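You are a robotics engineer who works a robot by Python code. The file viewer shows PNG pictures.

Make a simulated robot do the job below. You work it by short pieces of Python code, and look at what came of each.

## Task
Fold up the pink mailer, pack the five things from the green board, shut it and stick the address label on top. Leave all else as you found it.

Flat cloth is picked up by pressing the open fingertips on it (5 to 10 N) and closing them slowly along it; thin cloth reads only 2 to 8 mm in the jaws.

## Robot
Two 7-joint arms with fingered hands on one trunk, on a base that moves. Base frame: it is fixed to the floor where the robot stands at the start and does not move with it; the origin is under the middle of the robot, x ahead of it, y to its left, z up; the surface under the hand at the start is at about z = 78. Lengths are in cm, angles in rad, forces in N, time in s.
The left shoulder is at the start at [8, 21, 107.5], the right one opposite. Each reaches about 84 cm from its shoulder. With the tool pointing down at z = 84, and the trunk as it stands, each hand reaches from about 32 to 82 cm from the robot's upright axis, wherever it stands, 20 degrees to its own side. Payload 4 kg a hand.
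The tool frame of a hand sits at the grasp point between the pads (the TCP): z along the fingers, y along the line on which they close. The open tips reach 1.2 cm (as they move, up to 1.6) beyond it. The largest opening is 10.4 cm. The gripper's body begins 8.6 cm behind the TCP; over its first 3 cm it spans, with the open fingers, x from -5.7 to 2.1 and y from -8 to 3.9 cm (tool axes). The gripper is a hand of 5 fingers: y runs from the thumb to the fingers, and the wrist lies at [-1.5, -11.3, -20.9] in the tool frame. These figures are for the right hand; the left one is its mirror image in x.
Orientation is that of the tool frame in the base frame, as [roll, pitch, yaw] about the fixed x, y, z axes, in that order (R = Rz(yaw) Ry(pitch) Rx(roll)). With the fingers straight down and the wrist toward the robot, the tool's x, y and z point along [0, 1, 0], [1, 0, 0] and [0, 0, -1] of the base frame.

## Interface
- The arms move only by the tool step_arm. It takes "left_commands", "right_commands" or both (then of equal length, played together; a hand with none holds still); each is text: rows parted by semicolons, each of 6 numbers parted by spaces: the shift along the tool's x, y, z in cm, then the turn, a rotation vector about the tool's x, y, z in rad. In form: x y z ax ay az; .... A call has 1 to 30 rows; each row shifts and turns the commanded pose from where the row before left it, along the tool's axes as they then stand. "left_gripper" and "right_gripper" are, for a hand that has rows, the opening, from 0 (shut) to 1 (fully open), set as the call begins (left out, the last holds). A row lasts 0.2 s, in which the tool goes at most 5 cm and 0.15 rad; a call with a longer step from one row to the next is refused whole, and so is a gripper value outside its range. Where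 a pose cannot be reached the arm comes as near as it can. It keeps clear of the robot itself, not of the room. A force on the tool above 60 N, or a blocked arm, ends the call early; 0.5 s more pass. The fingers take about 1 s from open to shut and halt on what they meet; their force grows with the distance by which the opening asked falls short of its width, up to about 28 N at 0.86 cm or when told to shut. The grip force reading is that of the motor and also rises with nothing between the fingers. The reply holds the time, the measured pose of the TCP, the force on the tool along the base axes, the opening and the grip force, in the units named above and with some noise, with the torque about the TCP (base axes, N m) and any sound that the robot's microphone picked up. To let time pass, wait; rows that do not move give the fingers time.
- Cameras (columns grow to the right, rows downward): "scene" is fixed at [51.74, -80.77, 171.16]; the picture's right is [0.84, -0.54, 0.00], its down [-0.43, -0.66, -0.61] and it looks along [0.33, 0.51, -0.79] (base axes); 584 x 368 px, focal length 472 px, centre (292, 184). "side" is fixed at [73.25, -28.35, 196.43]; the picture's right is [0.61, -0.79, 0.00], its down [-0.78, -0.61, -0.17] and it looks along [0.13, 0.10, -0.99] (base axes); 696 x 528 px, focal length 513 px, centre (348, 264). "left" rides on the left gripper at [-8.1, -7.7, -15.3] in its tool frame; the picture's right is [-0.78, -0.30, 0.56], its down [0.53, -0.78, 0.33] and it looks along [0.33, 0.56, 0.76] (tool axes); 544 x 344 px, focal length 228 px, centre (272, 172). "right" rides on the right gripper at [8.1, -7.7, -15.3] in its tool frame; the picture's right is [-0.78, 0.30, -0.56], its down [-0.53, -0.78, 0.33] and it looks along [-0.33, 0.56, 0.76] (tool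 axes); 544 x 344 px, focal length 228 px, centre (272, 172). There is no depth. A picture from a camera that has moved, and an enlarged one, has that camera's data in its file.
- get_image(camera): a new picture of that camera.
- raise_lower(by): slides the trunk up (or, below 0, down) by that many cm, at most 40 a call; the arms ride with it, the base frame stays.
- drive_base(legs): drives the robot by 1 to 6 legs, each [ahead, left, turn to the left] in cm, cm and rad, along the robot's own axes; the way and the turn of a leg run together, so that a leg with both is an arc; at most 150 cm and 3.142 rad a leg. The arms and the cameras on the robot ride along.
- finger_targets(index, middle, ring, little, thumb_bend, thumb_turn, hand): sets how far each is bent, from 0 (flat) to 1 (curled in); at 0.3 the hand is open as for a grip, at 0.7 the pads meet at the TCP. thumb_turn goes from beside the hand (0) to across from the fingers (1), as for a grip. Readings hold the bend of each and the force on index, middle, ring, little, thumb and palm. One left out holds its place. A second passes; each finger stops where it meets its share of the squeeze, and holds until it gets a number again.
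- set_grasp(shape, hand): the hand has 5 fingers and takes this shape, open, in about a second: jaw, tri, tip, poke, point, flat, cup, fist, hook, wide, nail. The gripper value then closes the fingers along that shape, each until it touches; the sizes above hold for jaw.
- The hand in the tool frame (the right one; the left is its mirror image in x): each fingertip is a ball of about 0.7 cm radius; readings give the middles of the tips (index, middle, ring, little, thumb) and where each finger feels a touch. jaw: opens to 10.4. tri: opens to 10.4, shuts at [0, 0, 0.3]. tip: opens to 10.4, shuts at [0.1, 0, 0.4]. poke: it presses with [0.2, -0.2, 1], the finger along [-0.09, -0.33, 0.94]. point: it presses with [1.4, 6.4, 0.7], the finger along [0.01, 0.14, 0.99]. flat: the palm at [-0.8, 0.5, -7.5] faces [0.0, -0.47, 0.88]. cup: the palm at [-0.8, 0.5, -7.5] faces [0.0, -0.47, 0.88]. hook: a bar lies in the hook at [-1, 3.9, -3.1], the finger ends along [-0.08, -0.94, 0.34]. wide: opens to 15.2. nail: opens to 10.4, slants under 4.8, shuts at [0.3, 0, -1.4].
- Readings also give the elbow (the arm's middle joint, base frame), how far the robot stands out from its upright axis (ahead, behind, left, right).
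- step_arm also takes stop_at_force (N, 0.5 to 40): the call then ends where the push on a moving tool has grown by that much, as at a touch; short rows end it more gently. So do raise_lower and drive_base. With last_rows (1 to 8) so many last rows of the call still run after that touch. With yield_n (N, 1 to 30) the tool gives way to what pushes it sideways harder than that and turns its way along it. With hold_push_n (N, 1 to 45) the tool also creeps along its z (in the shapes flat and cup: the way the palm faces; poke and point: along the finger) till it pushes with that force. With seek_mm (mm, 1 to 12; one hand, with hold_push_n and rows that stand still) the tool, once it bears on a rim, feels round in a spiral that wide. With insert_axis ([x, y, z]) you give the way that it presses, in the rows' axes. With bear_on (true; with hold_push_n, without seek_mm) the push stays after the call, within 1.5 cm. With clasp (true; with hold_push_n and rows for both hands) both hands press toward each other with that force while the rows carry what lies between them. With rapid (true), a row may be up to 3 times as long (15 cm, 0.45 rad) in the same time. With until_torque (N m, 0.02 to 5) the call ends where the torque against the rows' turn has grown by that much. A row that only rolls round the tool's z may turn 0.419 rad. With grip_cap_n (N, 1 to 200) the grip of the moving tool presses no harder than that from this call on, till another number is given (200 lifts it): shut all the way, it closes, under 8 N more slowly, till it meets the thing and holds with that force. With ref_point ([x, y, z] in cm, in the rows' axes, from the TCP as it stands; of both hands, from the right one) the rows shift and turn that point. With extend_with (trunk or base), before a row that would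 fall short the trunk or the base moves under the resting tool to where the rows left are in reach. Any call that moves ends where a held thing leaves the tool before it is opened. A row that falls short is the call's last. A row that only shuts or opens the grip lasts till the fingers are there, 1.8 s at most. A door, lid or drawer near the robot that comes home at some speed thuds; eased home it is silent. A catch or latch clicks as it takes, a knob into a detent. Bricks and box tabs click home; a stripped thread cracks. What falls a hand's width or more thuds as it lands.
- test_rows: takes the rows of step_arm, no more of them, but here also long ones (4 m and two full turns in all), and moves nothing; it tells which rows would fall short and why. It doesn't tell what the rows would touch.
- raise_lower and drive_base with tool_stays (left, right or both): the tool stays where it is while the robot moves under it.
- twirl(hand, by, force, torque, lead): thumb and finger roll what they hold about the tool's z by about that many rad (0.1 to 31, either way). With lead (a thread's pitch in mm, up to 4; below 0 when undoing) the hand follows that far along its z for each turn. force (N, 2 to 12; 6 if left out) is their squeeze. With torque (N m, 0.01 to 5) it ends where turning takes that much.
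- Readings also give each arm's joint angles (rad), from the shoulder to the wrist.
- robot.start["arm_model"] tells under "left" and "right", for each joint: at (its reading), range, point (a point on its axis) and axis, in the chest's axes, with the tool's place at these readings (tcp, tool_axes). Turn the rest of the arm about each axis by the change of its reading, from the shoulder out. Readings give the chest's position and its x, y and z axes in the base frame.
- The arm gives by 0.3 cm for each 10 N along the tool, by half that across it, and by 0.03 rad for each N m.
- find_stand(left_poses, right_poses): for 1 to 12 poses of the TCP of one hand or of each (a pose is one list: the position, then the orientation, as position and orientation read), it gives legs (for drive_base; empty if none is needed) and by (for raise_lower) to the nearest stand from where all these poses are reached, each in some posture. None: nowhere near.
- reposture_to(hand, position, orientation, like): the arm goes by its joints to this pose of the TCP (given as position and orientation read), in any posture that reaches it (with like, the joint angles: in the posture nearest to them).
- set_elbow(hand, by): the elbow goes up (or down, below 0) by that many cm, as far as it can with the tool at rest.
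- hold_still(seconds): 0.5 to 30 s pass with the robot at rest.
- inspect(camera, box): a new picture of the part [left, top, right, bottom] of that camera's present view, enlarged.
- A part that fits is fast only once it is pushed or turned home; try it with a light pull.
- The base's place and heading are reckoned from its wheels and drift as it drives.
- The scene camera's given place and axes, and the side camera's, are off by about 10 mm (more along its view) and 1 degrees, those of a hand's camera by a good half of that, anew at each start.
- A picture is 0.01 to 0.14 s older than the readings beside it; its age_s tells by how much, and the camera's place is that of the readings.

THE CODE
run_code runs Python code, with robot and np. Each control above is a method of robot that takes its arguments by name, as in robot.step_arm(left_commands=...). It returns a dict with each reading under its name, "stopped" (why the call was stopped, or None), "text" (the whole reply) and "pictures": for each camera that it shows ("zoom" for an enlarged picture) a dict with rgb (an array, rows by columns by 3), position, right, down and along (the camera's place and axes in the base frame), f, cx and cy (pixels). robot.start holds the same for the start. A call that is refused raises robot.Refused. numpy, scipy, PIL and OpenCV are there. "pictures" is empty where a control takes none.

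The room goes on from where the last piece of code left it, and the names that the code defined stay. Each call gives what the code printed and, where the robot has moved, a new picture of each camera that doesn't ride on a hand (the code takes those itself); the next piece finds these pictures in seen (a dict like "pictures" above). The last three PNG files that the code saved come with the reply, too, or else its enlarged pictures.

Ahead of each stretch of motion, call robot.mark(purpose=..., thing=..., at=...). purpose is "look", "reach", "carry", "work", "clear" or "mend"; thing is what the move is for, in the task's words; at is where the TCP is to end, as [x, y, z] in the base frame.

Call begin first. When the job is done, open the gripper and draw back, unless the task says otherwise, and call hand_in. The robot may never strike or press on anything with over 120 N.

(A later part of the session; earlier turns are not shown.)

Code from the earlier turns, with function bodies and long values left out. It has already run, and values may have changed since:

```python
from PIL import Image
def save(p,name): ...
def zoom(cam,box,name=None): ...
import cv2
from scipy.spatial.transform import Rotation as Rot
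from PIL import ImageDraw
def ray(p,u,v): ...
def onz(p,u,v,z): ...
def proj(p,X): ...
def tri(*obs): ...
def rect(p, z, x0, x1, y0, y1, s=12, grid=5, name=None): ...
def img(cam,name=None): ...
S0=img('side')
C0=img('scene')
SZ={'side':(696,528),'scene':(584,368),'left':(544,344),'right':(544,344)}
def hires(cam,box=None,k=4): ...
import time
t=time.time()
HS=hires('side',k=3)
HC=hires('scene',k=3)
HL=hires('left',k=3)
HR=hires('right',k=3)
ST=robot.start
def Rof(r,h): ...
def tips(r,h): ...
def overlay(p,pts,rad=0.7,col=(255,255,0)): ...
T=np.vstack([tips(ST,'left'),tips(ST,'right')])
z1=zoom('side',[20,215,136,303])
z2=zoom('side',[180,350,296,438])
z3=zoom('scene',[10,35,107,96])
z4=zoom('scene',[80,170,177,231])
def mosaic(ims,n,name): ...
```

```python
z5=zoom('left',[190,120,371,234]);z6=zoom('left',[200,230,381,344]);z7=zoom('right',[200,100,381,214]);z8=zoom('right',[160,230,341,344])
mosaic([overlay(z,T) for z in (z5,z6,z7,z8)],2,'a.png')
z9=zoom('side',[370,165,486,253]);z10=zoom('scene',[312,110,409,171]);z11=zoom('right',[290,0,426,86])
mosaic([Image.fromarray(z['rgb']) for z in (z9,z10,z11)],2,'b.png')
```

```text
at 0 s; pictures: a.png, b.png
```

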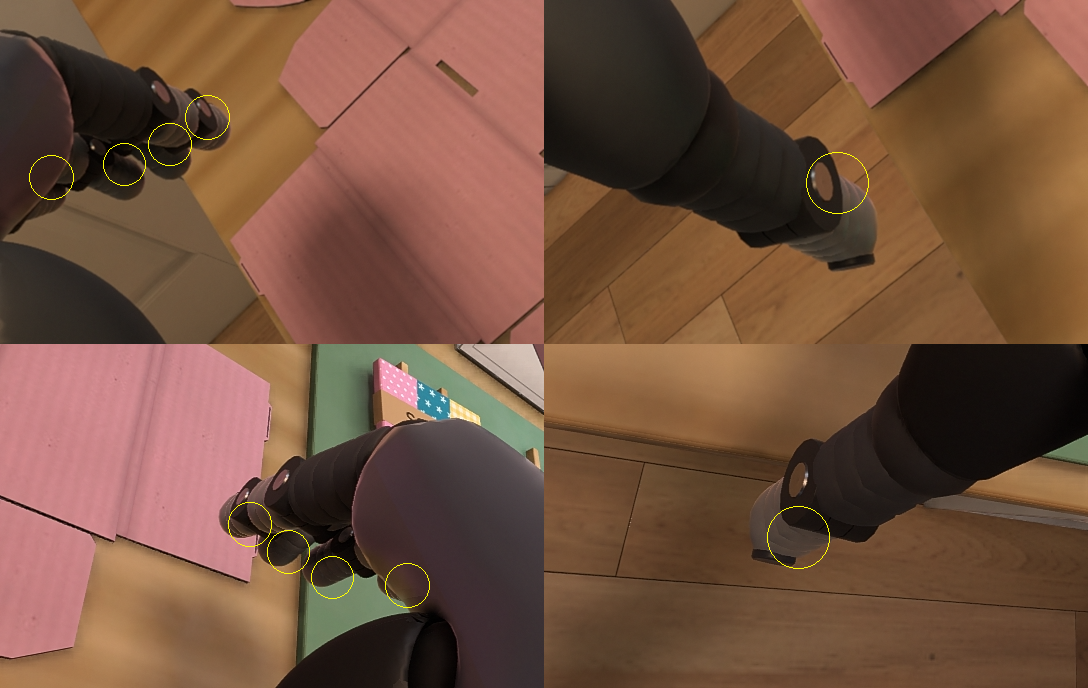

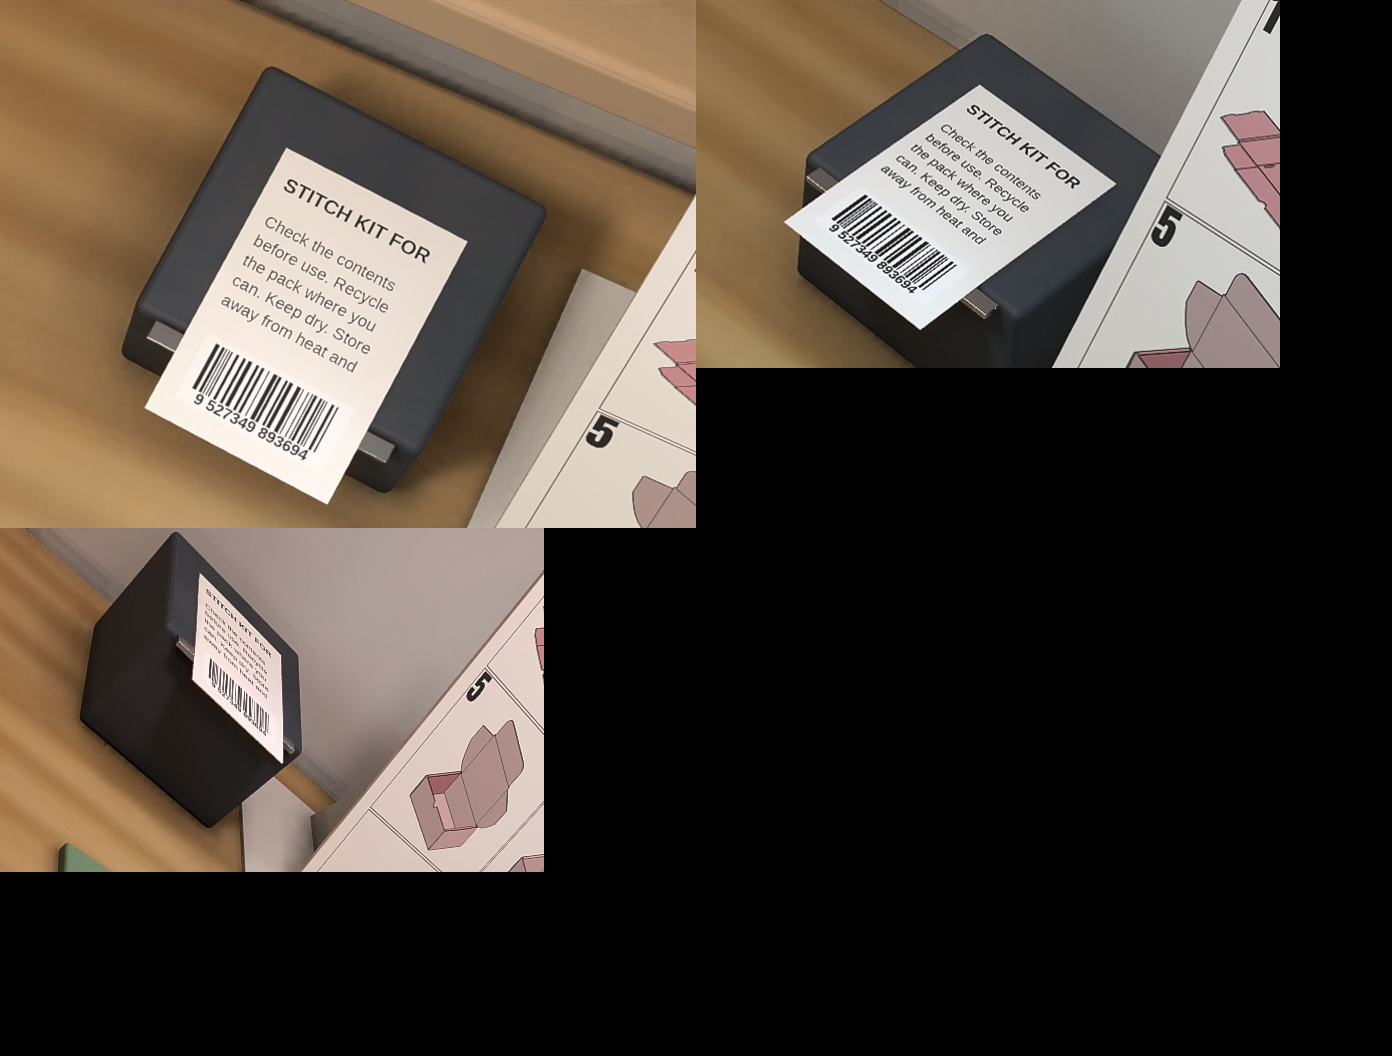

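```python
from scipy.optimize import least_squares
CAL={c:np.zeros(6) for c in SZ}
def corr(p,cam,cal=None):
    c=(CAL if cal is None else cal)[cam]
    M=np.array([p['right'],p['down'],p['along']]).T
    U,_,Vt=np.linalg.svd(M);M=U@Vt
    M2=M@Rot.from_rotvec(c[:3]).as_matrix()
    q=dict(p);q['right'],q['down'],q['along']=M2.T;q['position']=np.array(p['position'])+M@c[3:]
    return q
def rp(p,px,py): return proj(p,[108-py/16,40-px/16,78.2])
obs=[]
F={'side':(HS,dict(sBL=(364.5,663.5),sFL=(394.5,789.5),sBR=(711.5,579.5),sFR=(741.5,705.5),wR=(723,196),wL=(181,327),iRB=(957,471),iRF=(1010,690),iLB=(98,678),iLF=(151,898),eFL=(313,965))),
'scene':(HC,dict(sBL=(345.5,641),sFL=(376,768),sBR=(695.5,558.5),sFR=(726,685.5),wR=(707,171),wL=(158,299),iRB=(944,451),iRF=(997,672),iLB=(76,655),iLF=(129,877),eFL=(294,944))),
'right':(HR,dict(sBR=(691.5,558),sFR=(721,684),wR=(704,170),iRB=(937,449),iRF=(987,672))),
'left':(HL,dict(sBL=(347.5,654),sFL=(378,781),sBR=(699.5,569.5),sFR=(731,696),wL=(162,317),iLB=(77,669),iLF=(129,891),eFL=(294,959)))}
def slim(p): return {k:v for k,v in p.items() if k!='rgb'}
for c,(p,d) in F.items():
    for n,(a,b) in d.items(): obs.append((c,slim(p),n,rp(p,a,b),0.06))
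for n,a,b,c_ in [('lb1',(286,148),(980-696,85),(199.5,573-528)),('lb2',(467,241),(1116-696,184),(282,657-528)),('lb3',(328,504),(920-696,329),(283,763-528)),('lb4',(145,408),(784-696,222),(192,679-528))]:
    obs+= [('side',slim(z9),n,np.array(a),0.04),('scene',slim(z10),n,np.array(b),0.04)]
    if n!='lb2': obs.append(('right',slim(z11),n,np.array(c_),0.06))
known={'Li':T[0],'Lt':T[4],'Ri':T[5],'Rt':T[9],'Rl':T[8],'Ll':T[3],'Lm':T[1],'Rm':T[6]}
for c,p,n,uv in [('side',z1,'Lt',(186,470)),('side',z1,'Li',(446,197)),('side',z2,'Rl',(1238-696,226)),('scene',z3,'Lt',(138,308)),('scene',z3,'Li',(440,212)),('scene',z4,'Rt',(702-584,329)),
    ('left',z5,'Li',(208,129)),('left',z5,'Lm',(170,158)),('left',z6,'Lt',(845-544,226)),('right',z7,'Ri',(242,516-344)),('right',z7,'Rm',(286,546-344)),('right',z8,'Rt',(783-544,523-344))]:
    obs.append((c,slim(p),n,np.array(uv,float),0.15))
def bundle(obs,known,zpri={},verbose=True):
    names=sorted({o[2] for o in obs if o[2] not in known});cams=list(SZ)
    X0=[]
    for n in names:
        oo=[(corr(o[1],o[0]),*o[3]) for o in obs if o[2]==n]
        X0.append(tri(*oo)[0] if len(oo)>1 else onz(*oo[0],78.2))
    def f(x):
        cal={c:x[6*i:6*i+6] for i,c in enumerate(cams)};P=dict(zip(names,x[24:].reshape(-1,3)));P.update(known);res=[]
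        for c,p,n,uv,s in obs:
            q=corr(p,c,cal);z=(P[n]-q['position'])@q['along'];res+=list((proj(q,P[n])-uv)*z/q['f']/s)
        for c in cams:
            k=1 if c in('side','scene') else 0.6
            res+=list(cal[c][:3]/(0.012*k))+list(cal[c][3:]/(np.array([0.7,0.7,1.2])*k))
        for n,(z,s) in zpri.items(): res.append((P[n][2]-z)/s)
        return np.array(res)
    s=least_squares(f,np.concatenate([CAL[c] for c in cams]+X0),loss='soft_l1')
    cal={c:s.x[6*i:6*i+6] for i,c in enumerate(cams)};P=dict(zip(names,s.x[24:].reshape(-1,3)))
    if verbose:
        for c in cams: print(c,np.degrees(cal[c][:3]),cal[c][3:])
        for n in names: print(n,P[n])
        r=s.fun[:2*len(obs)].reshape(-1,2);print([(o[0],o[2],np.round(e,1)) for o,e in zip(obs,r) if np.abs(e).max()>1.5], np.sqrt((r**2).mean()))
    return cal,P
cal,P=bundle(obs,known);CAL.update(cal)
```

```text
side [0.53 0.02 0.27] [-0.09 -0.44 -0.11]
scene [-0.16 -0.19  0.06] [ 0.14 -0.39  0.69]
left [ 0.4  -0.41  0.03] [ 0.05 -0.29  0.75]
right [-0.11 -0.06 -0.08] [ 0.22  0.16 -0.21]
eFL [48.98 21.74 78.17]
iLB [66.99 35.2  78.2 ]
iLF [53.19 31.91 78.23]
iRB [ 79.73 -18.79  78.28]
iRF [ 65.99 -22.03  78.1 ]
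lb1 [112.14 -18.03  85.72]
lb2 [113.34 -25.52  85.72]
lb3 [102.06 -27.32  85.67]
lb4 [100.88 -19.8   85.6 ]
sBL [67.85 18.42 78.23]
sBR [73.01 -3.37 78.23]
sFL [59.95 16.55 78.24]
sFR [65.12 -5.23 78.24]
wL [89.04 29.95 78.24]
wR [97.03 -4.19 78.34]
[] 0.30616099435368854
at 0 s; pictures: none, as the robot has not moved
```

```python
O=np.mean([P[k] for k in('sBL','sBR','sFL','sFR')],0);O[2]=78.0
dv=(P['iLB']+P['iLF']-P['iRB']-P['iRF']);TH=np.arctan2(-dv[0],dv[1]);print(O,TH,np.degrees(TH))
RT=Rot.from_euler('z',TH).as_matrix()
def W(p): return O+np.asarray(p,float)@RT.T   # table frame -> base
def Tf(p): return (np.asarray(p,float)-O)@RT
def tcam(p,cam):
    q=corr(p,cam);q['position']=Tf(q['position'])
    for k in('right','down','along'): q[k]=q[k]@RT
    q['cam']=cam
    return q
HSt=tcam(HS,'side');HCt=tcam(HC,'scene')
rect(HSt,0.2,-22,40,-32,34,s=20,grid=2,name='a.png')
rect(HSt,0.2,-30,62,-105,38,s=10,grid=5,name='b.png')
for k in P: print(k,Tf(P[k]))
print(Tf([0,0,0]))
```

```text
[66.48  6.59 78.  ] 0.2323937242458148 13.31517958461226
eFL [-13.54  18.77   0.17]
iLB [ 7.09 27.73  0.2 ]
iLF [-7.11 27.7   0.23]
iRB [  7.05 -27.75   0.28]
iRF [ -7.07 -27.74   0.1 ]
lb1 [ 38.76 -34.48   7.72]
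lb2 [ 38.2  -42.04   7.72]
lb3 [ 26.81 -41.19   7.67]
lb4 [ 27.4  -33.61   7.6 ]
sBL [ 4.05 11.2   0.23]
sBR [  4.06 -11.2    0.23]
sFL [-4.06 11.19  0.24]
sFR [ -4.05 -11.19   0.24]
wL [27.33 17.53  0.24]
wR [ 27.24 -17.53   0.34]
[-66.21   8.9  -78.  ]
at 0 s; pictures: a.png, b.png
```

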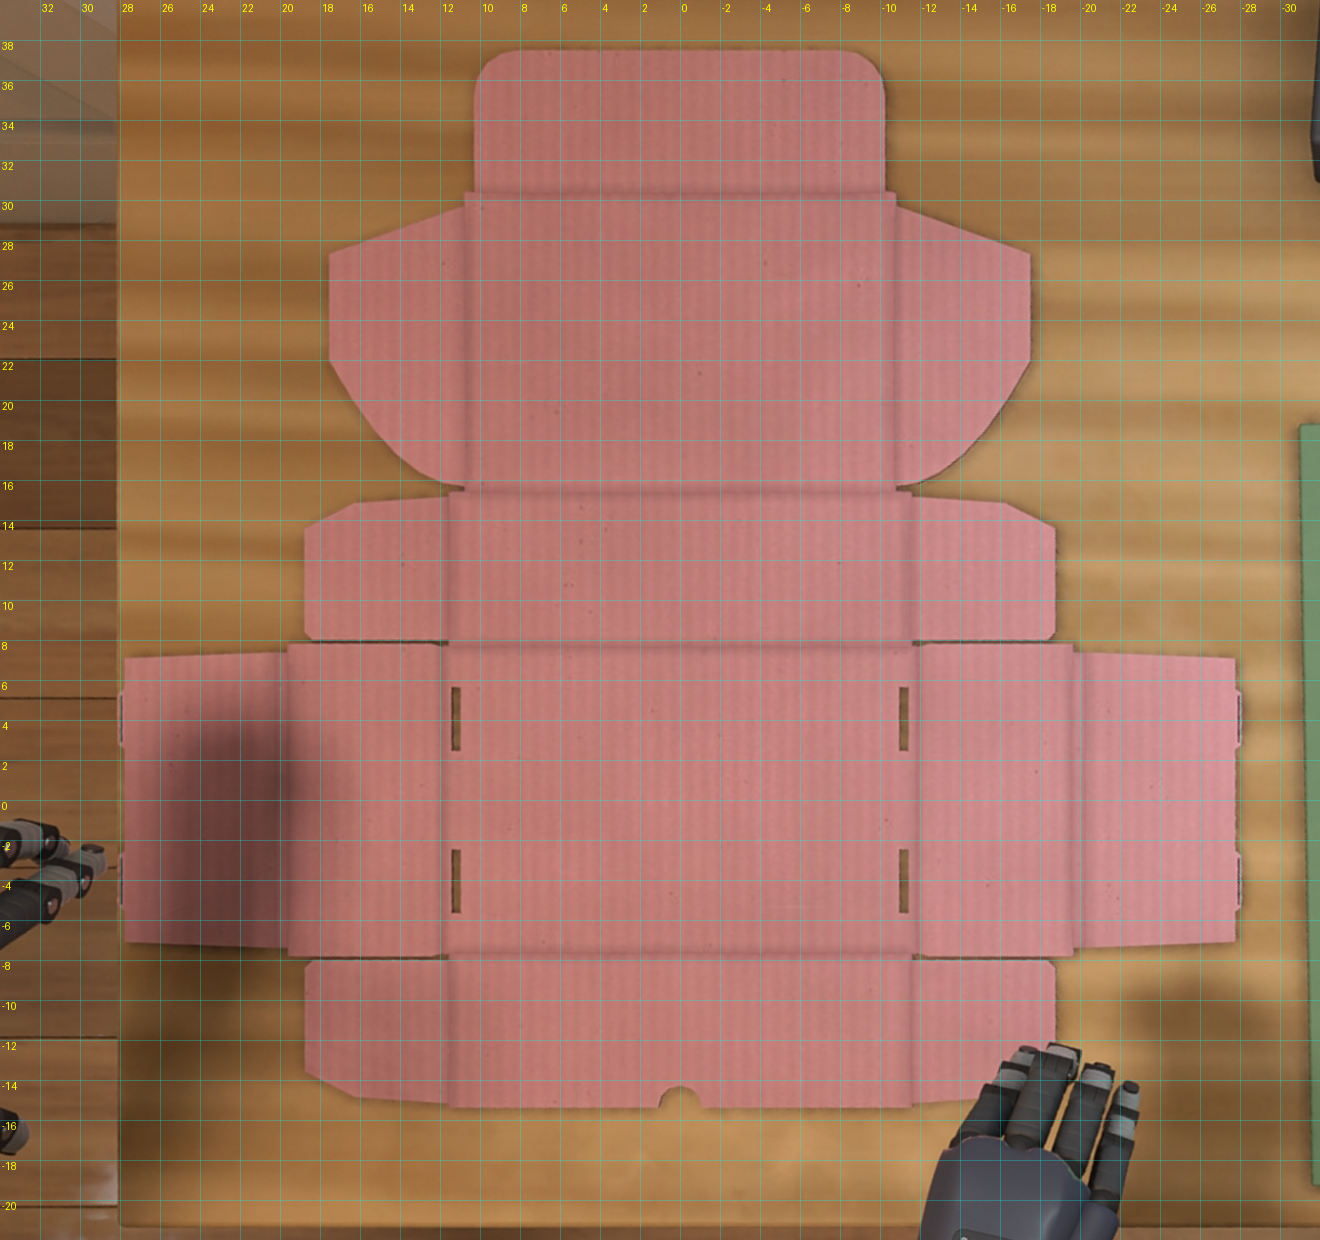

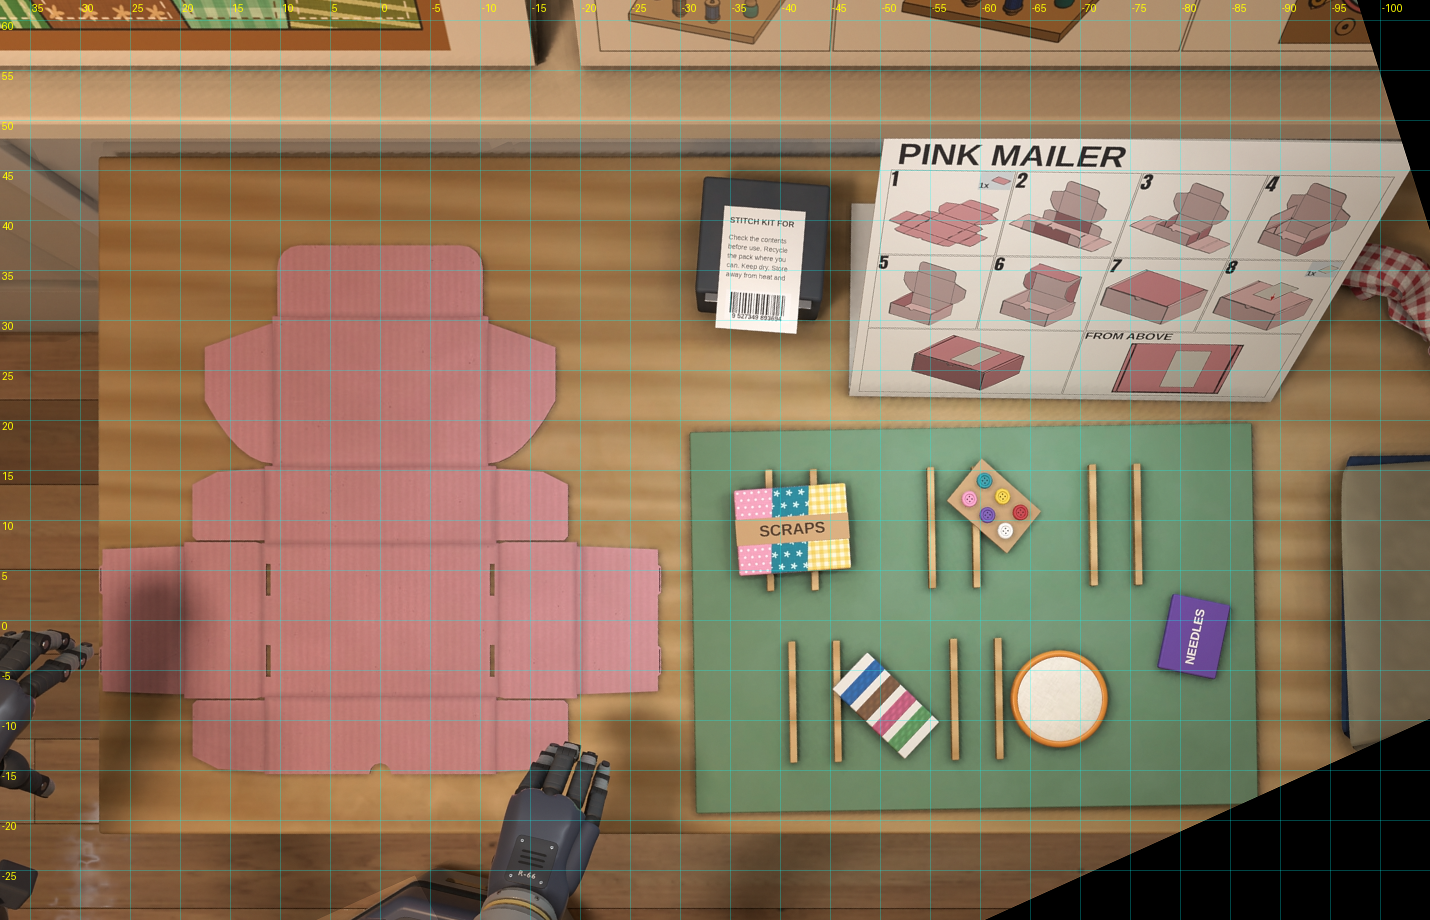

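```python
AM=robot.start['arm_model']
def rotm(a,t):
    K=np.array([[0,-a[2],a[1]],[a[2],0,-a[0]],[-a[1],a[0],0]]);return np.eye(3)+np.sin(t)*K+(1-np.cos(t))*K@K
ARM={h:dict(at=np.array(AM[h]['at']),rng=np.array(AM[h]['range']),pt=np.array(AM[h]['point']),ax=np.array([a/np.linalg.norm(a) for a in np.array(AM[h]['axis'])]),tcp=np.array(AM[h]['tcp']),R=np.array(AM[h]['tool_axes']).T) for h in('left','right')}
def fk(h,q):
    A=ARM[h];R=np.eye(3);t=np.zeros(3);pts=[];axs=[]
    for i in range(7):
        pts.append(R@A['pt'][i]+t);axs.append(R@A['ax'][i])
        Ri=rotm(A['ax'][i],q[i]-A['at'][i]);t=t+R@(A['pt'][i]-Ri@A['pt'][i]);R=R@Ri
    return R@A['tcp']+t,R@A['R'],np.array(pts),np.array(axs)
def ik(h,p,R,q0,it=80,mar=0.03):
    A=ARM[h];q=np.array(q0,float);lo=A['rng'][:,0]+mar;hi=A['rng'][:,1]-mar;mid=(lo+hi)/2
    for k in range(it):
        pp,RR,pts,axs=fk(h,q);e=np.r_[(p-pp)/30,Rot.from_matrix(R@RR.T).as_rotvec()]
        J=np.vstack([np.cross(axs,pp-pts).T/30,axs.T])
        g=-((q-mid)/(hi-lo)*2)**5*0.3*(k<it-15)
        Wt=np.ones(7)
        for _ in range(2):
            Jw=J*Wt;Ji=Jw.T@np.linalg.inv(Jw@Jw.T+1e-3*np.eye(6));dq=Wt*(Ji@e+(np.eye(7)-Ji@Jw)@g)
            Wt[((q<=lo+1e-6)&(dq<0))|((q>=hi-1e-6)&(dq>0))]=0
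        q=np.clip(q+dq*min(1,0.3/max(np.abs(dq).max(),1e-9)),lo,hi)
    pp,RR,pts,_=fk(h,q)
    return q,np.linalg.norm(p-pp)+30*np.linalg.norm(Rot.from_matrix(R@RR.T).as_rotvec()),pts
R0_=np.array([[0,1,0],[1,0,0],[0,0,-1.]]).T
def ori(yaw=0,pitch=0,roll=0):
    """deg. yaw about Z(left +); pitch + = fingers(tool z) swing toward heading (forward); roll + = tool z swings to the left"""
    return Rot.from_euler('z',yaw,degrees=True).as_matrix()@Rot.from_euler('y',-pitch,degrees=True).as_matrix()@Rot.from_euler('x',roll,degrees=True).as_matrix()@R0_
print(ori(0,30)[:,2],ori(0,0,30)[:,2])
def reach(h,p,R,stand,q0=None):
    q,e,pts=ik(h,np.array(p,float)-np.array(stand,float),R,ARM[h]['at'] if q0 is None else q0)
    A=ARM[h];m=np.minimum(q-A['rng'][:,0],A['rng'][:,1]-q).min()
    return q,e,m,pts+stand
tests=[('front',(-14,-5,0),ori()),('front top',(-3,-5,6),ori()),('wing far',(27,-12,0),ori()),('wing far p20',(27,-12,0),ori(0,20)),('side thumb',(0,-25,0),ori(90)),('side thumb60',(0,-25,0),ori(60)),('in 90',(0,-5,0),ori(90)),('in 90 top',(0,-8,16),ori(90)),('out -90',(0,-25,0),ori(-90)),('behind',(10,-12,6),ori(90,45)),('lid top',(5,-8,28),ori(0,20))]
for sx in(-50,-56):
  for dz in(0,12,24):
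    stand=np.array([sx,0,29.5+dz]);out=[]
    for n,p,R in tests:
        q,e,m,pts=reach('right',p,R,stand);out.append('%s:%s'%(n,'X%.0f'%e if e>0.5 else '%.2f'%m))
    print(sx,dz,out)
```

```text
[ 0.5   0.   -0.87] [ 0.    0.5  -0.87]
-50 0 ['front:0.24', 'front top:0.33', 'wing far:0.21', 'wing far p20:0.76', 'side thumb:0.51', 'side thumb60:0.63', 'in 90:0.66', 'in 90 top:0.51', 'out -90:0.61', 'behind:0.27', 'lid top:0.62']
-50 12 ['front:0.62', 'front top:0.56', 'wing far:X3', 'wing far p20:0.36', 'side thumb:0.54', 'side thumb60:0.52', 'in 90:0.62', 'in 90 top:0.63', 'out -90:0.59', 'behind:X3', 'lid top:0.48']
-50 24 ['front:0.95', 'front top:0.95', 'wing far:X8', 'wing far p20:X5', 'side thumb:0.51', 'side thumb60:0.73', 'in 90:0.68', 'in 90 top:0.62', 'out -90:0.63', 'behind:X10', 'lid top:0.72']
-56 0 ['front:0.32', 'front top:0.38', 'wing far:X6', 'wing far p20:0.10', 'side thumb:0.45', 'side thumb60:0.62', 'in 90:0.60', 'in 90 top:0.45', 'out -90:0.57', 'behind:X4', 'lid top:0.54']
-56 12 ['front:0.73', 'front top:0.63', 'wing far:X9', 'wing far p20:X4', 'side thumb:0.49', 'side thumb60:0.61', 'in 90:0.64', 'in 90 top:0.57', 'out -90:0.58', 'behind:X9', 'lid top:0.55']
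-56 24 ['front:1.11', 'front top:1.00', 'wing far:X15', 'wing far p20:X10', 'side thumb:X2', 'side thumb60:0.52', 'in 90:0.07', 'in 90 top:0.60', 'out -90:0.42', 'behind:X15', 'lid top:0.84']
at 0 s; pictures: none, as the robot has not moved
```

```python
za=zoom('scene',[0,140,230,368],'a.png');zb=zoom('side',[0,330,300,528],'b.png')
for sx,dz in((-46,8),(-48,6),(-48,10),(-45,12)):
    stand=np.array([sx,0,29.5+dz]);out=[]
    for n,p,R in tests:
        q,e,m,pts=reach('right',p,R,stand);out.append('%s:%s el%s'%(n,'X%.0f'%e if e>0.5 else '%.2f'%m,np.round(pts[3])))
    print(sx,dz,out)
```

```text
-46 8 ['front:0.44 el[-46. -24.   9.]', 'front top:0.39 el[-34. -18.   8.]', 'wing far:0.48 el[-14. -18.  20.]', 'wing far p20:0.83 el[-20. -18.  14.]', 'side thumb:0.56 el[-28. -43.  20.]', 'side thumb60:0.44 el[-33. -33.  11.]', 'in 90:0.61 el[-23. -32.  14.]', 'in 90 top:0.64 el[-18. -41.  29.]', 'out -90:0.61 el[-28.  -1.  18.]', 'behind:0.30 el[-18. -30.  18.]', 'lid top:0.55 el[-29.   3.  22.]']
-48 6 ['front:0.43 el[-45. -24.   6.]', 'front top:0.36 el[-34. -16.   7.]', 'wing far:0.32 el[-14. -18.  21.]', 'wing far p20:0.76 el[-20. -18.  13.]', 'side thumb:0.55 el[-28. -44.  20.]', 'side thumb60:0.52 el[-33. -37.  11.]', 'in 90:0.64 el[-22. -34.  15.]', 'in 90 top:0.60 el[-18. -40.  28.]', 'out -90:0.63 el[-28.  -0.  18.]', 'behind:0.28 el[-18. -30.  18.]', 'lid top:0.58 el[-30.   4.  23.]']
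-48 10 ['front:0.52 el[-47. -24.  10.]', 'front top:0.48 el[-36. -19.  10.]', 'wing far:0.13 el[-14. -18.  26.]', 'wing far p20:0.63 el[-20. -18.  17.]', 'side thumb:0.55 el[-28. -42.  21.]', 'side thumb60:0.48 el[-33. -32.  12.]', 'in 90:0.61 el[-25. -30.  16.]', 'in 90 top:0.64 el[-19. -40.  29.]', 'out -90:0.60 el[-29.  -3.  18.]', 'behind:0.03 el[-16. -27.  23.]', 'lid top:0.48 el[-29.  -2.  19.]']
-45 12 ['front:0.52 el[-48. -25.  14.]', 'front top:0.52 el[-36. -21.  11.]', 'wing far:0.44 el[-14. -18.  23.]', 'wing far p20:0.77 el[-20. -18.  17.]', 'side thumb:0.55 el[-28. -41.  21.]', 'side thumb60:0.41 el[-32. -28.  13.]', 'in 90:0.56 el[-25. -29.  15.]', 'in 90 top:0.68 el[-18. -41.  30.]', 'out -90:0.52 el[-30.  -5.  17.]', 'behind:0.28 el[-17. -29.  21.]', 'lid top:0.44 el[-28.  -5.  18.]']
at 0 s; pictures: a.png, b.png
```

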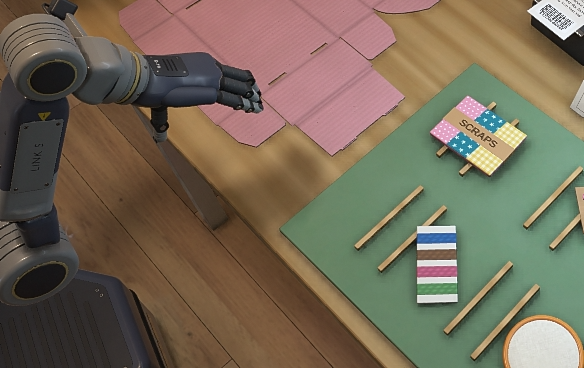

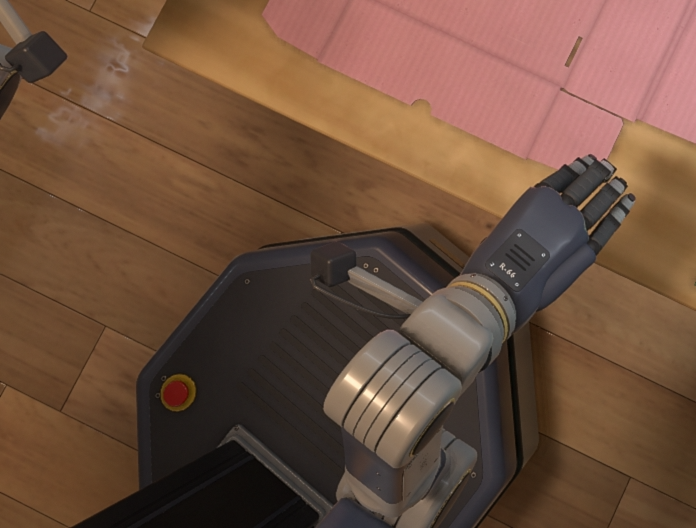

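```python
OF=O.copy();THF=TH;RTF=RT.copy()   # fixed cameras keep the true table frame
def setframe(o,th):
    global O,TH,RT
    O=np.array(o,float);TH=th;RT=Rot.from_euler('z',th).as_matrix()
def tcam(p,cam):
    o,r=(OF,RTF) if cam in('side','scene') else (O,RT)
    q=corr(p,cam);q['position']=(q['position']-o)@r
    for k in('right','down','along'): q[k]=q[k]@r
    q['cam']=cam
    return q
LAST=dict(robot.start)
def upd(r):
    LAST.update({k:v for k,v in r.items() if k!='pictures'});return r
def pose(h): return Tf(LAST[h+'_position']),RT.T@Rof(LAST,h)
def ttips(h): return Tf(tips(LAST,h))
def angs(R):
    e=Rot.from_matrix(R@R0_.T).as_euler('xyz',degrees=True);return np.array([e[2],-e[1],e[0]])
def show(r=None,hs=('left','right')):
    if r is not None:
        if r.get('stopped'): print('STOPPED:',r['stopped'])
        keys=('time','left_','right_','trunk','robot x','stands','chest')
        for l in r['text'].split('\n'):
            if not l.startswith(keys) or 'touch' in l: print('  >',l)
    for h in hs:
        p,R=pose(h)
        print(h,'t=%.1f'%LAST['time'],p,'ypr',angs(R),'F',np.array(LAST[h+'_ft_force'])@RT,'w',LAST[h+'_width'],'ff',LAST[h+'_finger forces'],'elb',np.round(Tf(LAST[h+'_elbow'])))
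def drive_to(X,Y,**kw):
    x,y,th=LAST['robot x, y, heading'];t=W([X,Y,0])[:2];d=rotm([0,0,1],-th)[:2,:2]@(t-[x,y]);a=TH-th
    V=np.array([[np.sin(a)/a,-(1-np.cos(a))/a],[(1-np.cos(a))/a,np.sin(a)/a]]) if abs(a)>1e-4 else np.eye(2)
    l=np.linalg.solve(V,d);return upd(robot.drive_base(legs=[[float(l[0]),float(l[1]),float(a)]],**kw))
def mark(purpose,thing,p): robot.mark(purpose=purpose,thing=thing,at=[float(v) for v in W(p)])
mark('reach','pink mailer',[6.7,-15.6,22.5])
r=upd(robot.raise_lower(by=10));show(r)
r=drive_to(-47,0);show(r);print(r['text'])
```

```text
left t=1.8 [-8.33 21.13 29.36] ypr [-13.25  -0.15  -0.06] F [-0.35  0.7  -0.2 ] w 10.37 ff [0.1, 0.1, 0.0, 0.0, 0.1, 0.1] elb [-29.  35.  24.]
right t=1.8 [-17.79 -18.3   22.54] ypr [-13.3   -0.26   0.06] F [-0.42  0.41 -0.7 ] w 10.38 ff [0.1, 0.0, 0.1, 0.1, 0.0, 0.1] elb [-43. -16.  17.]
left t=4.2 [ 6.22 24.25 29.42] ypr [-0.64 -0.09  0.  ] F [-0.97 -0.18 -0.1 ] w 10.37 ff [0.0, 0.1, 0.0, 0.0, 0.0, 0.1] elb [-17.  33.  24.]
right t=4.2 [  5.73 -16.24  22.51] ypr [-0.64 -0.09  0.06] F [-0.19 -0.37 -0.3 ] w 10.38 ff [0.0, 0.0, 0.1, 0.0, 0.0, 0.0] elb [-20. -19.  17.]
time: 4.2
left_position: [66.95, 31.62, 107.42]
left_orientation: [-3.14, 0.0, 1.792]
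left_ft_force: [-0.9, -0.4, -0.1]
left_wrist_torque: [-0.02, 0.0, 0.01]
left_width: 10.37
left_gripper_force: 0.0
left_shape: jaw
left_bend: [0.3, 0.3, 0.3, 0.3, 0.3, 0.97]
left_finger forces: [0.0, 0.1, 0.0, 0.0, 0.0, 0.1]
left_fingertips: [[-0.56, 5.76, 0.23], [1.14, 5.89, 0.38], [2.79, 5.97, -0.07], [4.34, 5.75, -1.88], [0.03, -5.91, 0.25]]
left_joint angles: [0.487, 1.08, -0.408, 1.724, 0.508, -2.016, 0.236]
left_elbow: [42.51, 34.86, 101.71]
right_position: [75.8, -7.89, 100.51]
right_orientation: [-3.14, -0.001, 1.792]
right_ft_force: [-0.1, -0.4, -0.3]
right_wrist_torque: [0.01, -0.06, -0.01]
right_width: 10.38
right_gripper_force: 0.1
right_shape: jaw
right_bend: [0.3, 0.3, 0.3, 0.3, 0.3, 0.97]
right_finger forces: [0.0, 0.0, 0.1, 0.0, 0.0, 0.0]
right_fingertips: [[0.63, 5.8, 0.34], [-1.07, 5.89, 0.42], [-2.76, 5.82, 0.05], [-4.27, 5.73, -1.87], [0.04, -5.97, 0.19]]
right_joint angles: [-0.113, 0.794, -0.007, 1.799, -0.073, -1.95, 0.072]
right_elbow: [51.49, -16.7, 94.97]
trunk travel left (down, up): [-54.9, 29.1]
robot x, y, heading: [20.3, -4.76, 0.222]
stands out: [61.1, 27.0, 40.3, 28.1]
chest position: [20.78, -4.44, 117.38]
chest axes: [[0.9755, 0.2198, -0.0027], [-0.2198, 0.9756, -0.0005], [0.0026, 0.0011, 1.0]]
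at 4 s; pictures: scene, side
```

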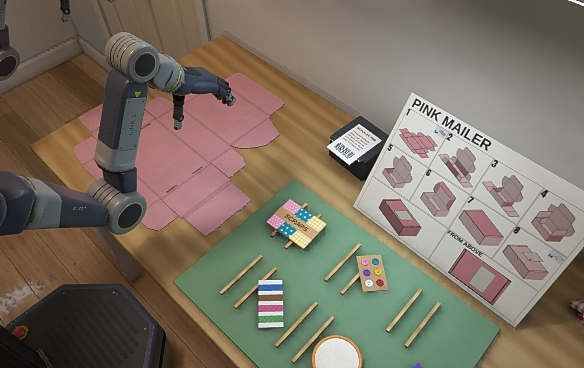

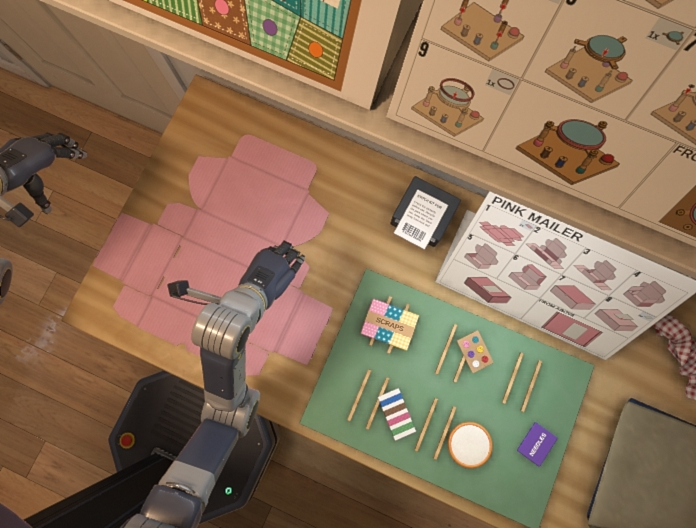

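```python
mark('reach','pink mailer',pose('right')[0])
r=upd(robot.set_grasp(shape='nail',hand='right'));show(r);print(r['right_fingertips'],r['right_bend'])
HL2=hires('left',k=2);HR2=hires('right',k=2)
rect(tcam(HL2,'left'),0.2,-12,40,-32,34,s=20,grid=2,name='a.png')
rect(tcam(HR2,'right'),0.2,-6,46,-46,20,s=20,grid=2,name='b.png')
```

```text
left t=5.0 [ 6.25 24.26 29.41] ypr [-0.64 -0.09 -0.06] F [-0.05  0.22 -0.2 ] w 10.37 ff [0.0, 0.1, 0.0, 0.0, 0.1, 0.0] elb [-17.  33.  24.]
right t=5.0 [  5.75 -16.23  22.48] ypr [-0.64 -0.09  0.06] F [ 0.76 -0.28  0.3 ] w 9.75 ff [0.1, 0.0, 0.0, 0.1, 0.0, 0.1] elb [-20. -19.  17.]
[[0.0, 5.85, 0.18], [-0.89, -0.29, -4.6], [-2.45, -0.81, -5.09], [-3.6, -0.9, -5.64], [0.04, -5.97, 0.19]] [0.31, 0.92, 0.92, 0.92, 0.33, 0.97]
at 6 s; pictures: scene, side, a.png, b.png
```

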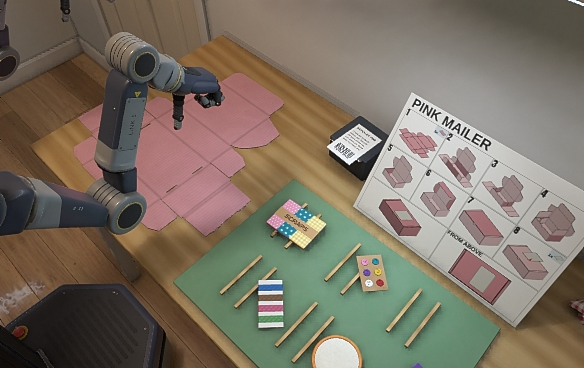

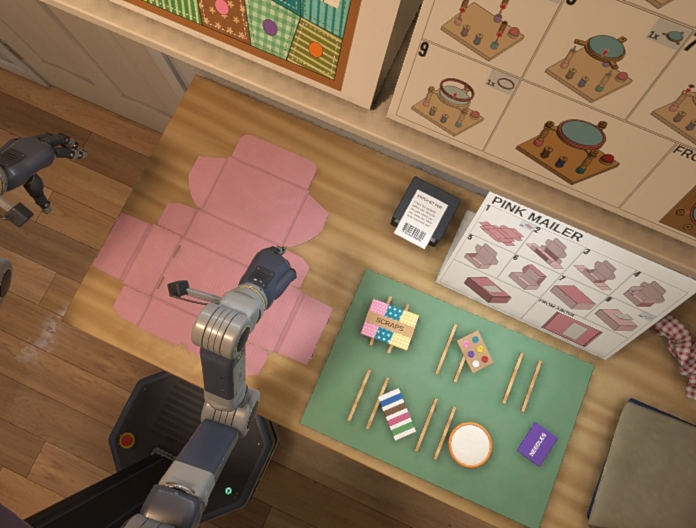

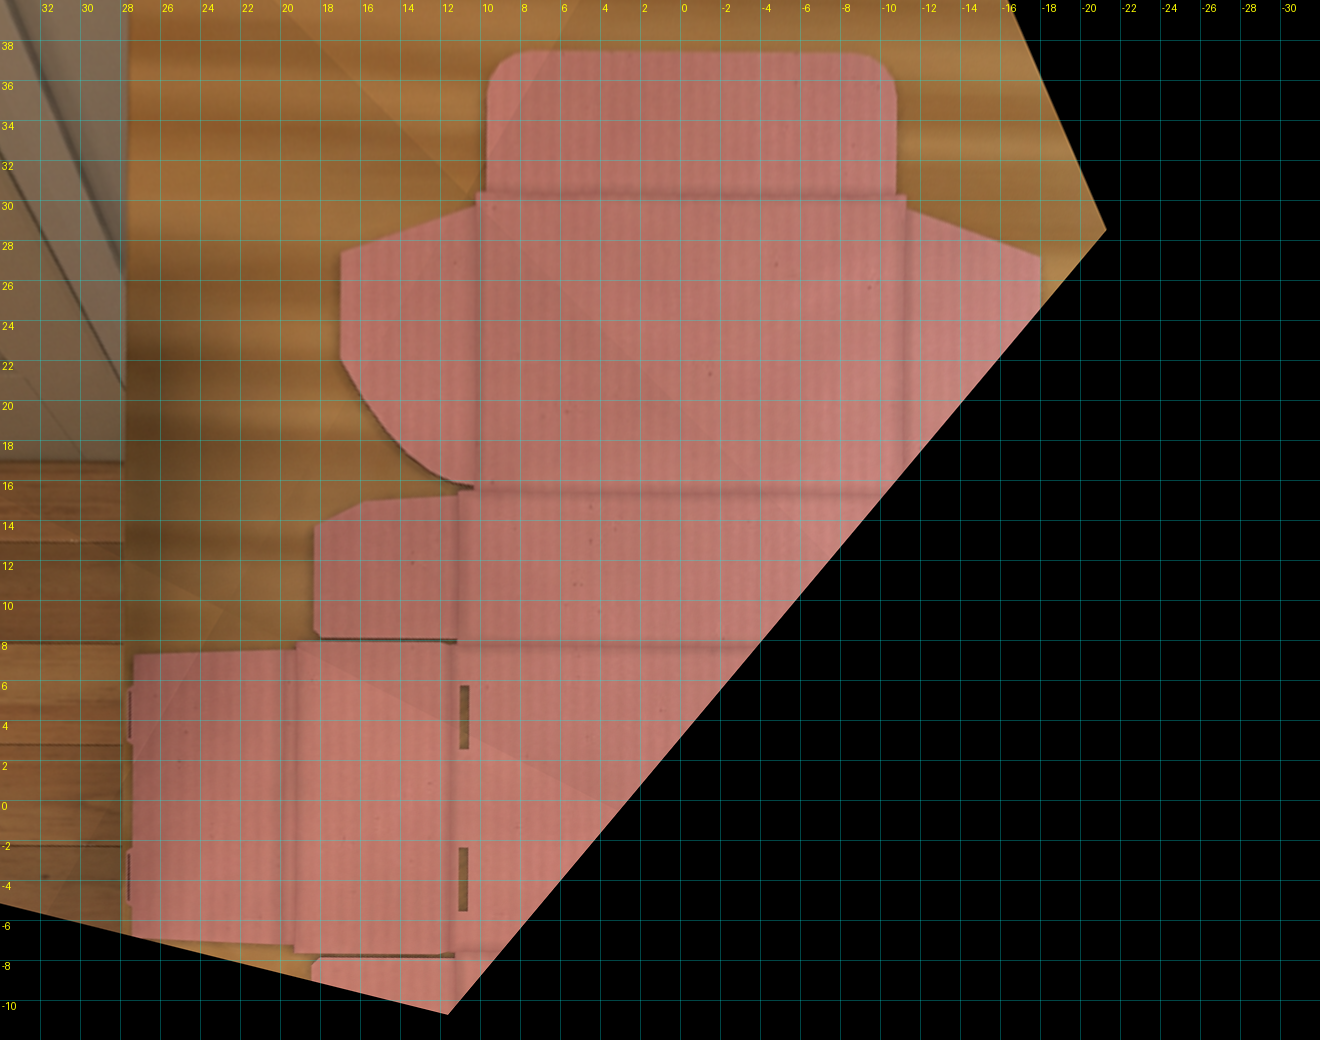

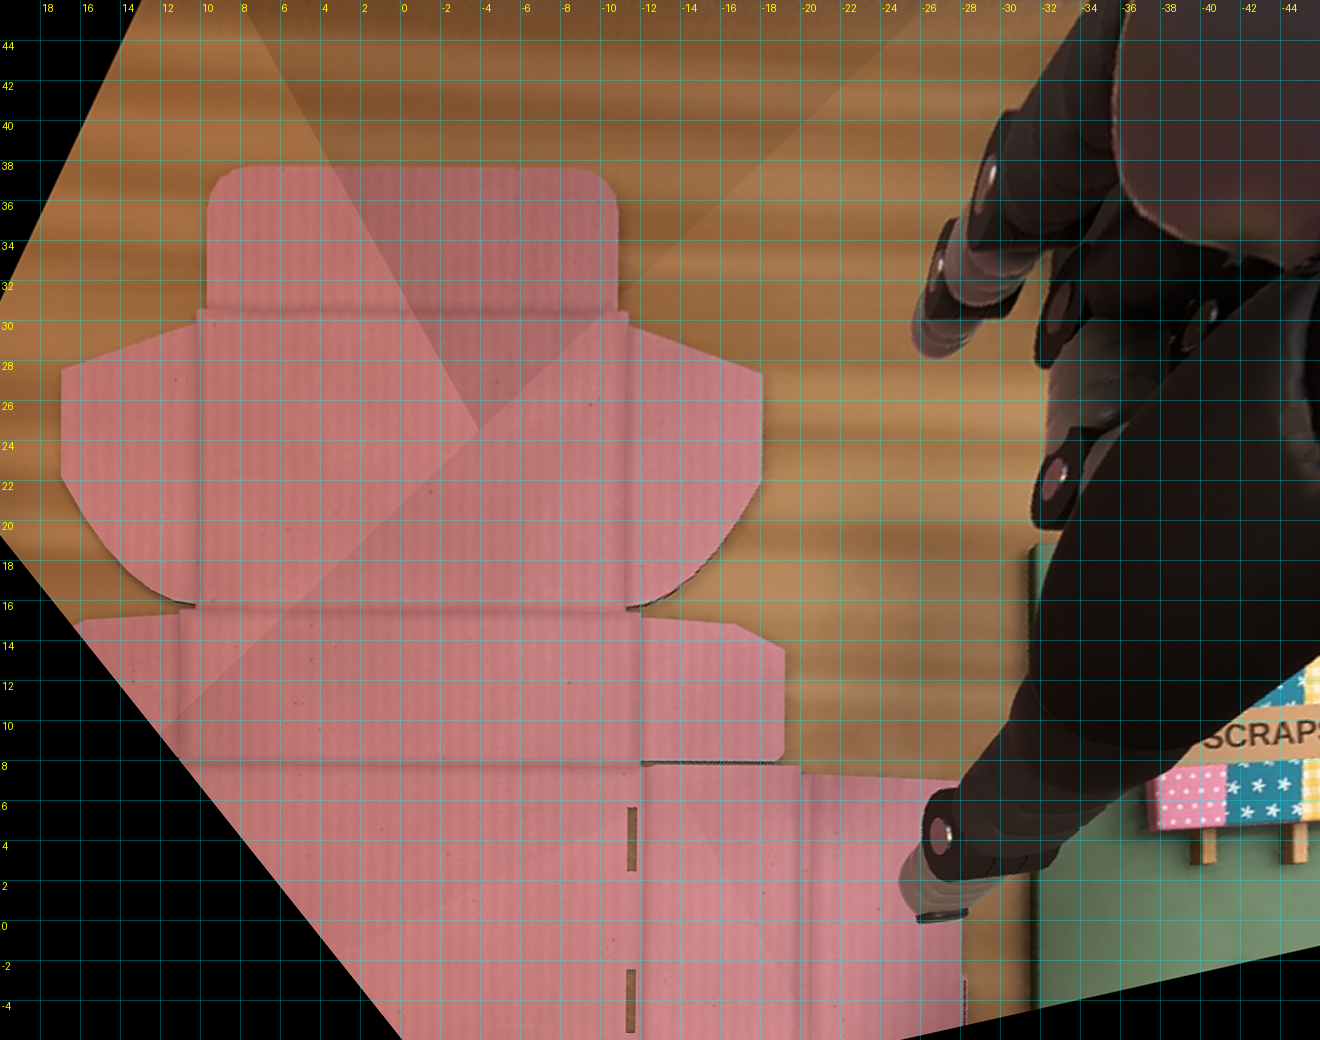

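```python
setframe(W([0.04,-0.39,0]),TH-0.005)
from scipy.spatial.transform import Slerp
def interp(p0,R0,p1,R1,s):
    return p0+(p1-p0)*s, R0@Rot.from_rotvec(Rot.from_matrix(R0.T@R1).as_rotvec()*s).as_matrix()
def dense(h,wps,v=3.5,w=0.13,start=None):
    """wps: (p,R[,v]); returns list of poses, one per row"""
    p0,R0=pose(h) if start is None else start;out=[]
    for wp in wps:
        p1=np.array(wp[0],float);R1=R0 if wp[1] is None else wp[1];vv=wp[2] if len(wp)>2 else v
        n=max(1,int(np.ceil(max(np.linalg.norm(p1-p0)/vv,Rot.from_matrix(R0.T@R1).magnitude()/w)-1e-6)))
        out+=[interp(p0,R0,p1,R1,(k+1)/n) for k in range(n)];p0,R0=p1,R1
    return out
def resample(seq,st,n):
    seq=[st]+seq;m=len(seq)-1;out=[]
    for k in range(1,n+1):
        s=k*m/n;i=min(int(s),m-1);out.append(interp(*seq[i],*seq[i+1],s-i))
    return out
def rows(st,seq):
    p0,R0=st;o=[]
    for p,R in seq:
        o.append(' '.join('%.4f'%x for x in np.r_[R0.T@(p-p0),Rot.from_matrix(R0.T@R).as_rotvec()]));p0,R0=p,R
    return o
def plan(left=None,right=None,v=3.5,w=0.13,sync=True):
    S={h:dense(h,x,v,w) for h,x in(('left',left),('right',right)) if x is not None};n=max(len(s) for s in S.values())
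    for h in S:
        if len(S[h])<n: S[h]=resample(S[h],pose(h),n) if sync else S[h]+[S[h][-1]]*(n-len(S[h]))
    return {h:rows(pose(h),S[h]) for h in S},n
def test(left=None,right=None,**k):
    Rw,n=plan(left,right,v=50,w=0.5)
    r=robot.test_rows(**{h+'_commands':'; '.join(Rw[h]) for h in Rw});print(r['text'] if isinstance(r,dict) else r)
def go(left=None,right=None,gl=None,gr=None,v=3.5,w=0.13,sync=True,quiet=False,**kw):
    Rw,n=plan(left,right,v,w,sync);nc=int(np.ceil(n/30));ed=np.linspace(0,n,nc+1).astype(int)
    for a,b in zip(ed[:-1],ed[1:]):
        args={h+'_commands':'; '.join(Rw[h][a:b]) for h in Rw}
        if gl is not None and a==0: args['left_gripper']=float(gl)
        if gr is not None and a==0: args['right_gripper']=float(gr)
        r=upd(robot.step_arm(**args,**kw))
        if r.get('stopped'): break
    if not quiet: show(r,list(Rw))
    return r
def still(h,n=3,g=None,**kw):
    args={h+'_commands':'; '.join(['0 0 0 0 0 0']*n)}
    if g is not None: args[h+'_gripper']=float(g)
    r=upd(robot.step_arm(**args,**kw));show(r,[h]);return r
Lw=[((-1.7,6.7,6),ori(-90)),((-1.7,6.7,1.9),None,2)]
Rw_=[((-13.6,-4,5),ori(0)),((-13.6,-4,2.5),None,1.5)]
test(Lw,Rw_)
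```

```text
every row is in reach
left fingertips at the last pose, as now bent (base frame): [[64.1, 6.6, 79.7], [65.8, 6.9, 79.6], [67.4, 7.2, 80.0], [68.8, 7.8, 81.9], [62.0, 18.1, 79.8]]
right fingertips at the last pose, as now bent (base frame): [[59.8, 0.5, 80.4], [54.0, -1.8, 85.3], [54.0, -3.4, 86.1], [54.1, -4.5, 86.7], [48.3, -2.2, 80.4]]
at 8 s; pictures: scene, side
```

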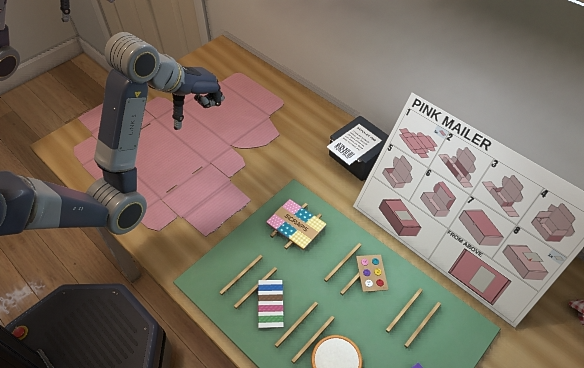

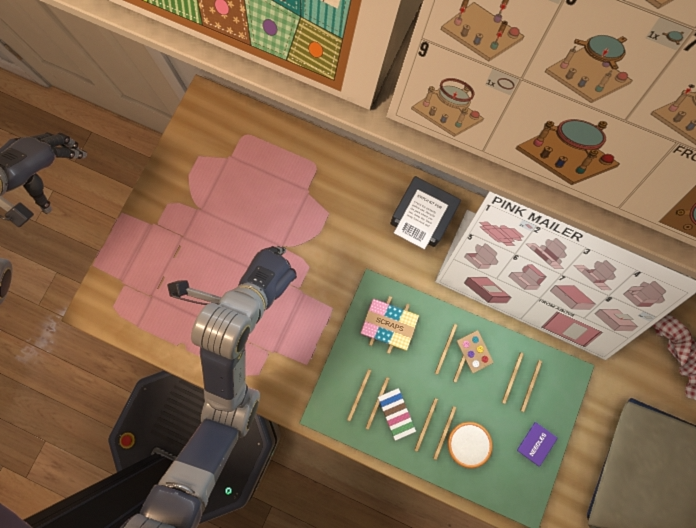

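```python
mark('reach','pink mailer',(-1.7,6.7,1.9))
r=go(Lw,Rw_,gl=0.5,gr=0.40)
print(ttips('left'),ttips('right'),r['right_fingertips'],r['right_bend'],r['left_fingertips'])
def look(cam,X,half=8,name=None):
    """enlarged picture round table-frame point X (half = half width in cm)"""
    if cam in('side','scene'): b=tcam(S0 if cam=='side' else C0,cam)
    else: b=tcam(img(cam),cam)
    uv=proj(b,X);z=(np.array(X)-b['position'])@b['along'];hw=half*b['f']/z;Wd,Hd=SZ[cam];hh=hw*Hd/Wd
    bx=[max(0,uv[0]-hw),max(0,uv[1]-hh),min(Wd,uv[0]+hw),min(Hd,uv[1]+hh)]
    return tcam(zoom(cam,[int(round(v)) for v in bx],name),cam)
p1=look('right',(-13.6,-4,2),7);p2=look('scene',(-13.6,-4,4),12);p3=look('left',(-13.6,-4,3),8) if False else tcam(img('left'),'left')
TT=np.vstack([ttips('left'),ttips('right')])
mosaic([overlay(p,TT) for p in(p1,p2,p3,tcam(img('right'),'right'))],2,'a.png')
```

```text
> left joints allow a turn about the tool's z of: [2.269, -2.618]
  > right joints allow a turn about the tool's z of: [0.698, -1.92]
left t=12.2 [-1.84  6.58  2.  ] ypr [-90.14   0.09  -0.11] F [-0.7   0.98  0.3 ] w 5.16 ff [0.0, 0.0, 0.1, 0.0, 0.0, 0.0] elb [-27.  30.  14.]
right t=12.2 [-13.62  -4.     2.62] ypr [ 0.22 -0.09 -0.11] F [-0.15  0.24  0.1 ] w 4.25 ff [0.1, 0.1, 0.0, 0.1, 0.0, 0.0] elb [-44. -24.  10.]
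[[-2.48  3.36  1.63]
 [-0.71  3.28  1.65]
 [ 0.86  3.2   2.03]
 [ 2.37  3.09  3.24]
 [-1.85 10.    1.74]] [[-10.76  -3.87   4.01]
 [-14.01  -4.92   7.33]
 [-14.33  -6.56   8.13]
 [-14.36  -7.55   8.83]
 [-16.52  -3.92   4.08]] [[0.12, 2.86, -1.39], [-0.92, -0.4, -4.71], [-2.56, -0.72, -5.5], [-3.56, -0.76, -6.2], [0.09, -2.9, -1.46]] [0.63, 0.93, 0.95, 0.96, 0.41, 1.0] [[-0.63, 3.22, 0.38], [1.14, 3.3, 0.35], [2.71, 3.38, -0.03], [4.22, 3.49, -1.24], [-0.01, -3.42, 0.25]]
at 12 s; pictures: scene, side, a.png
```

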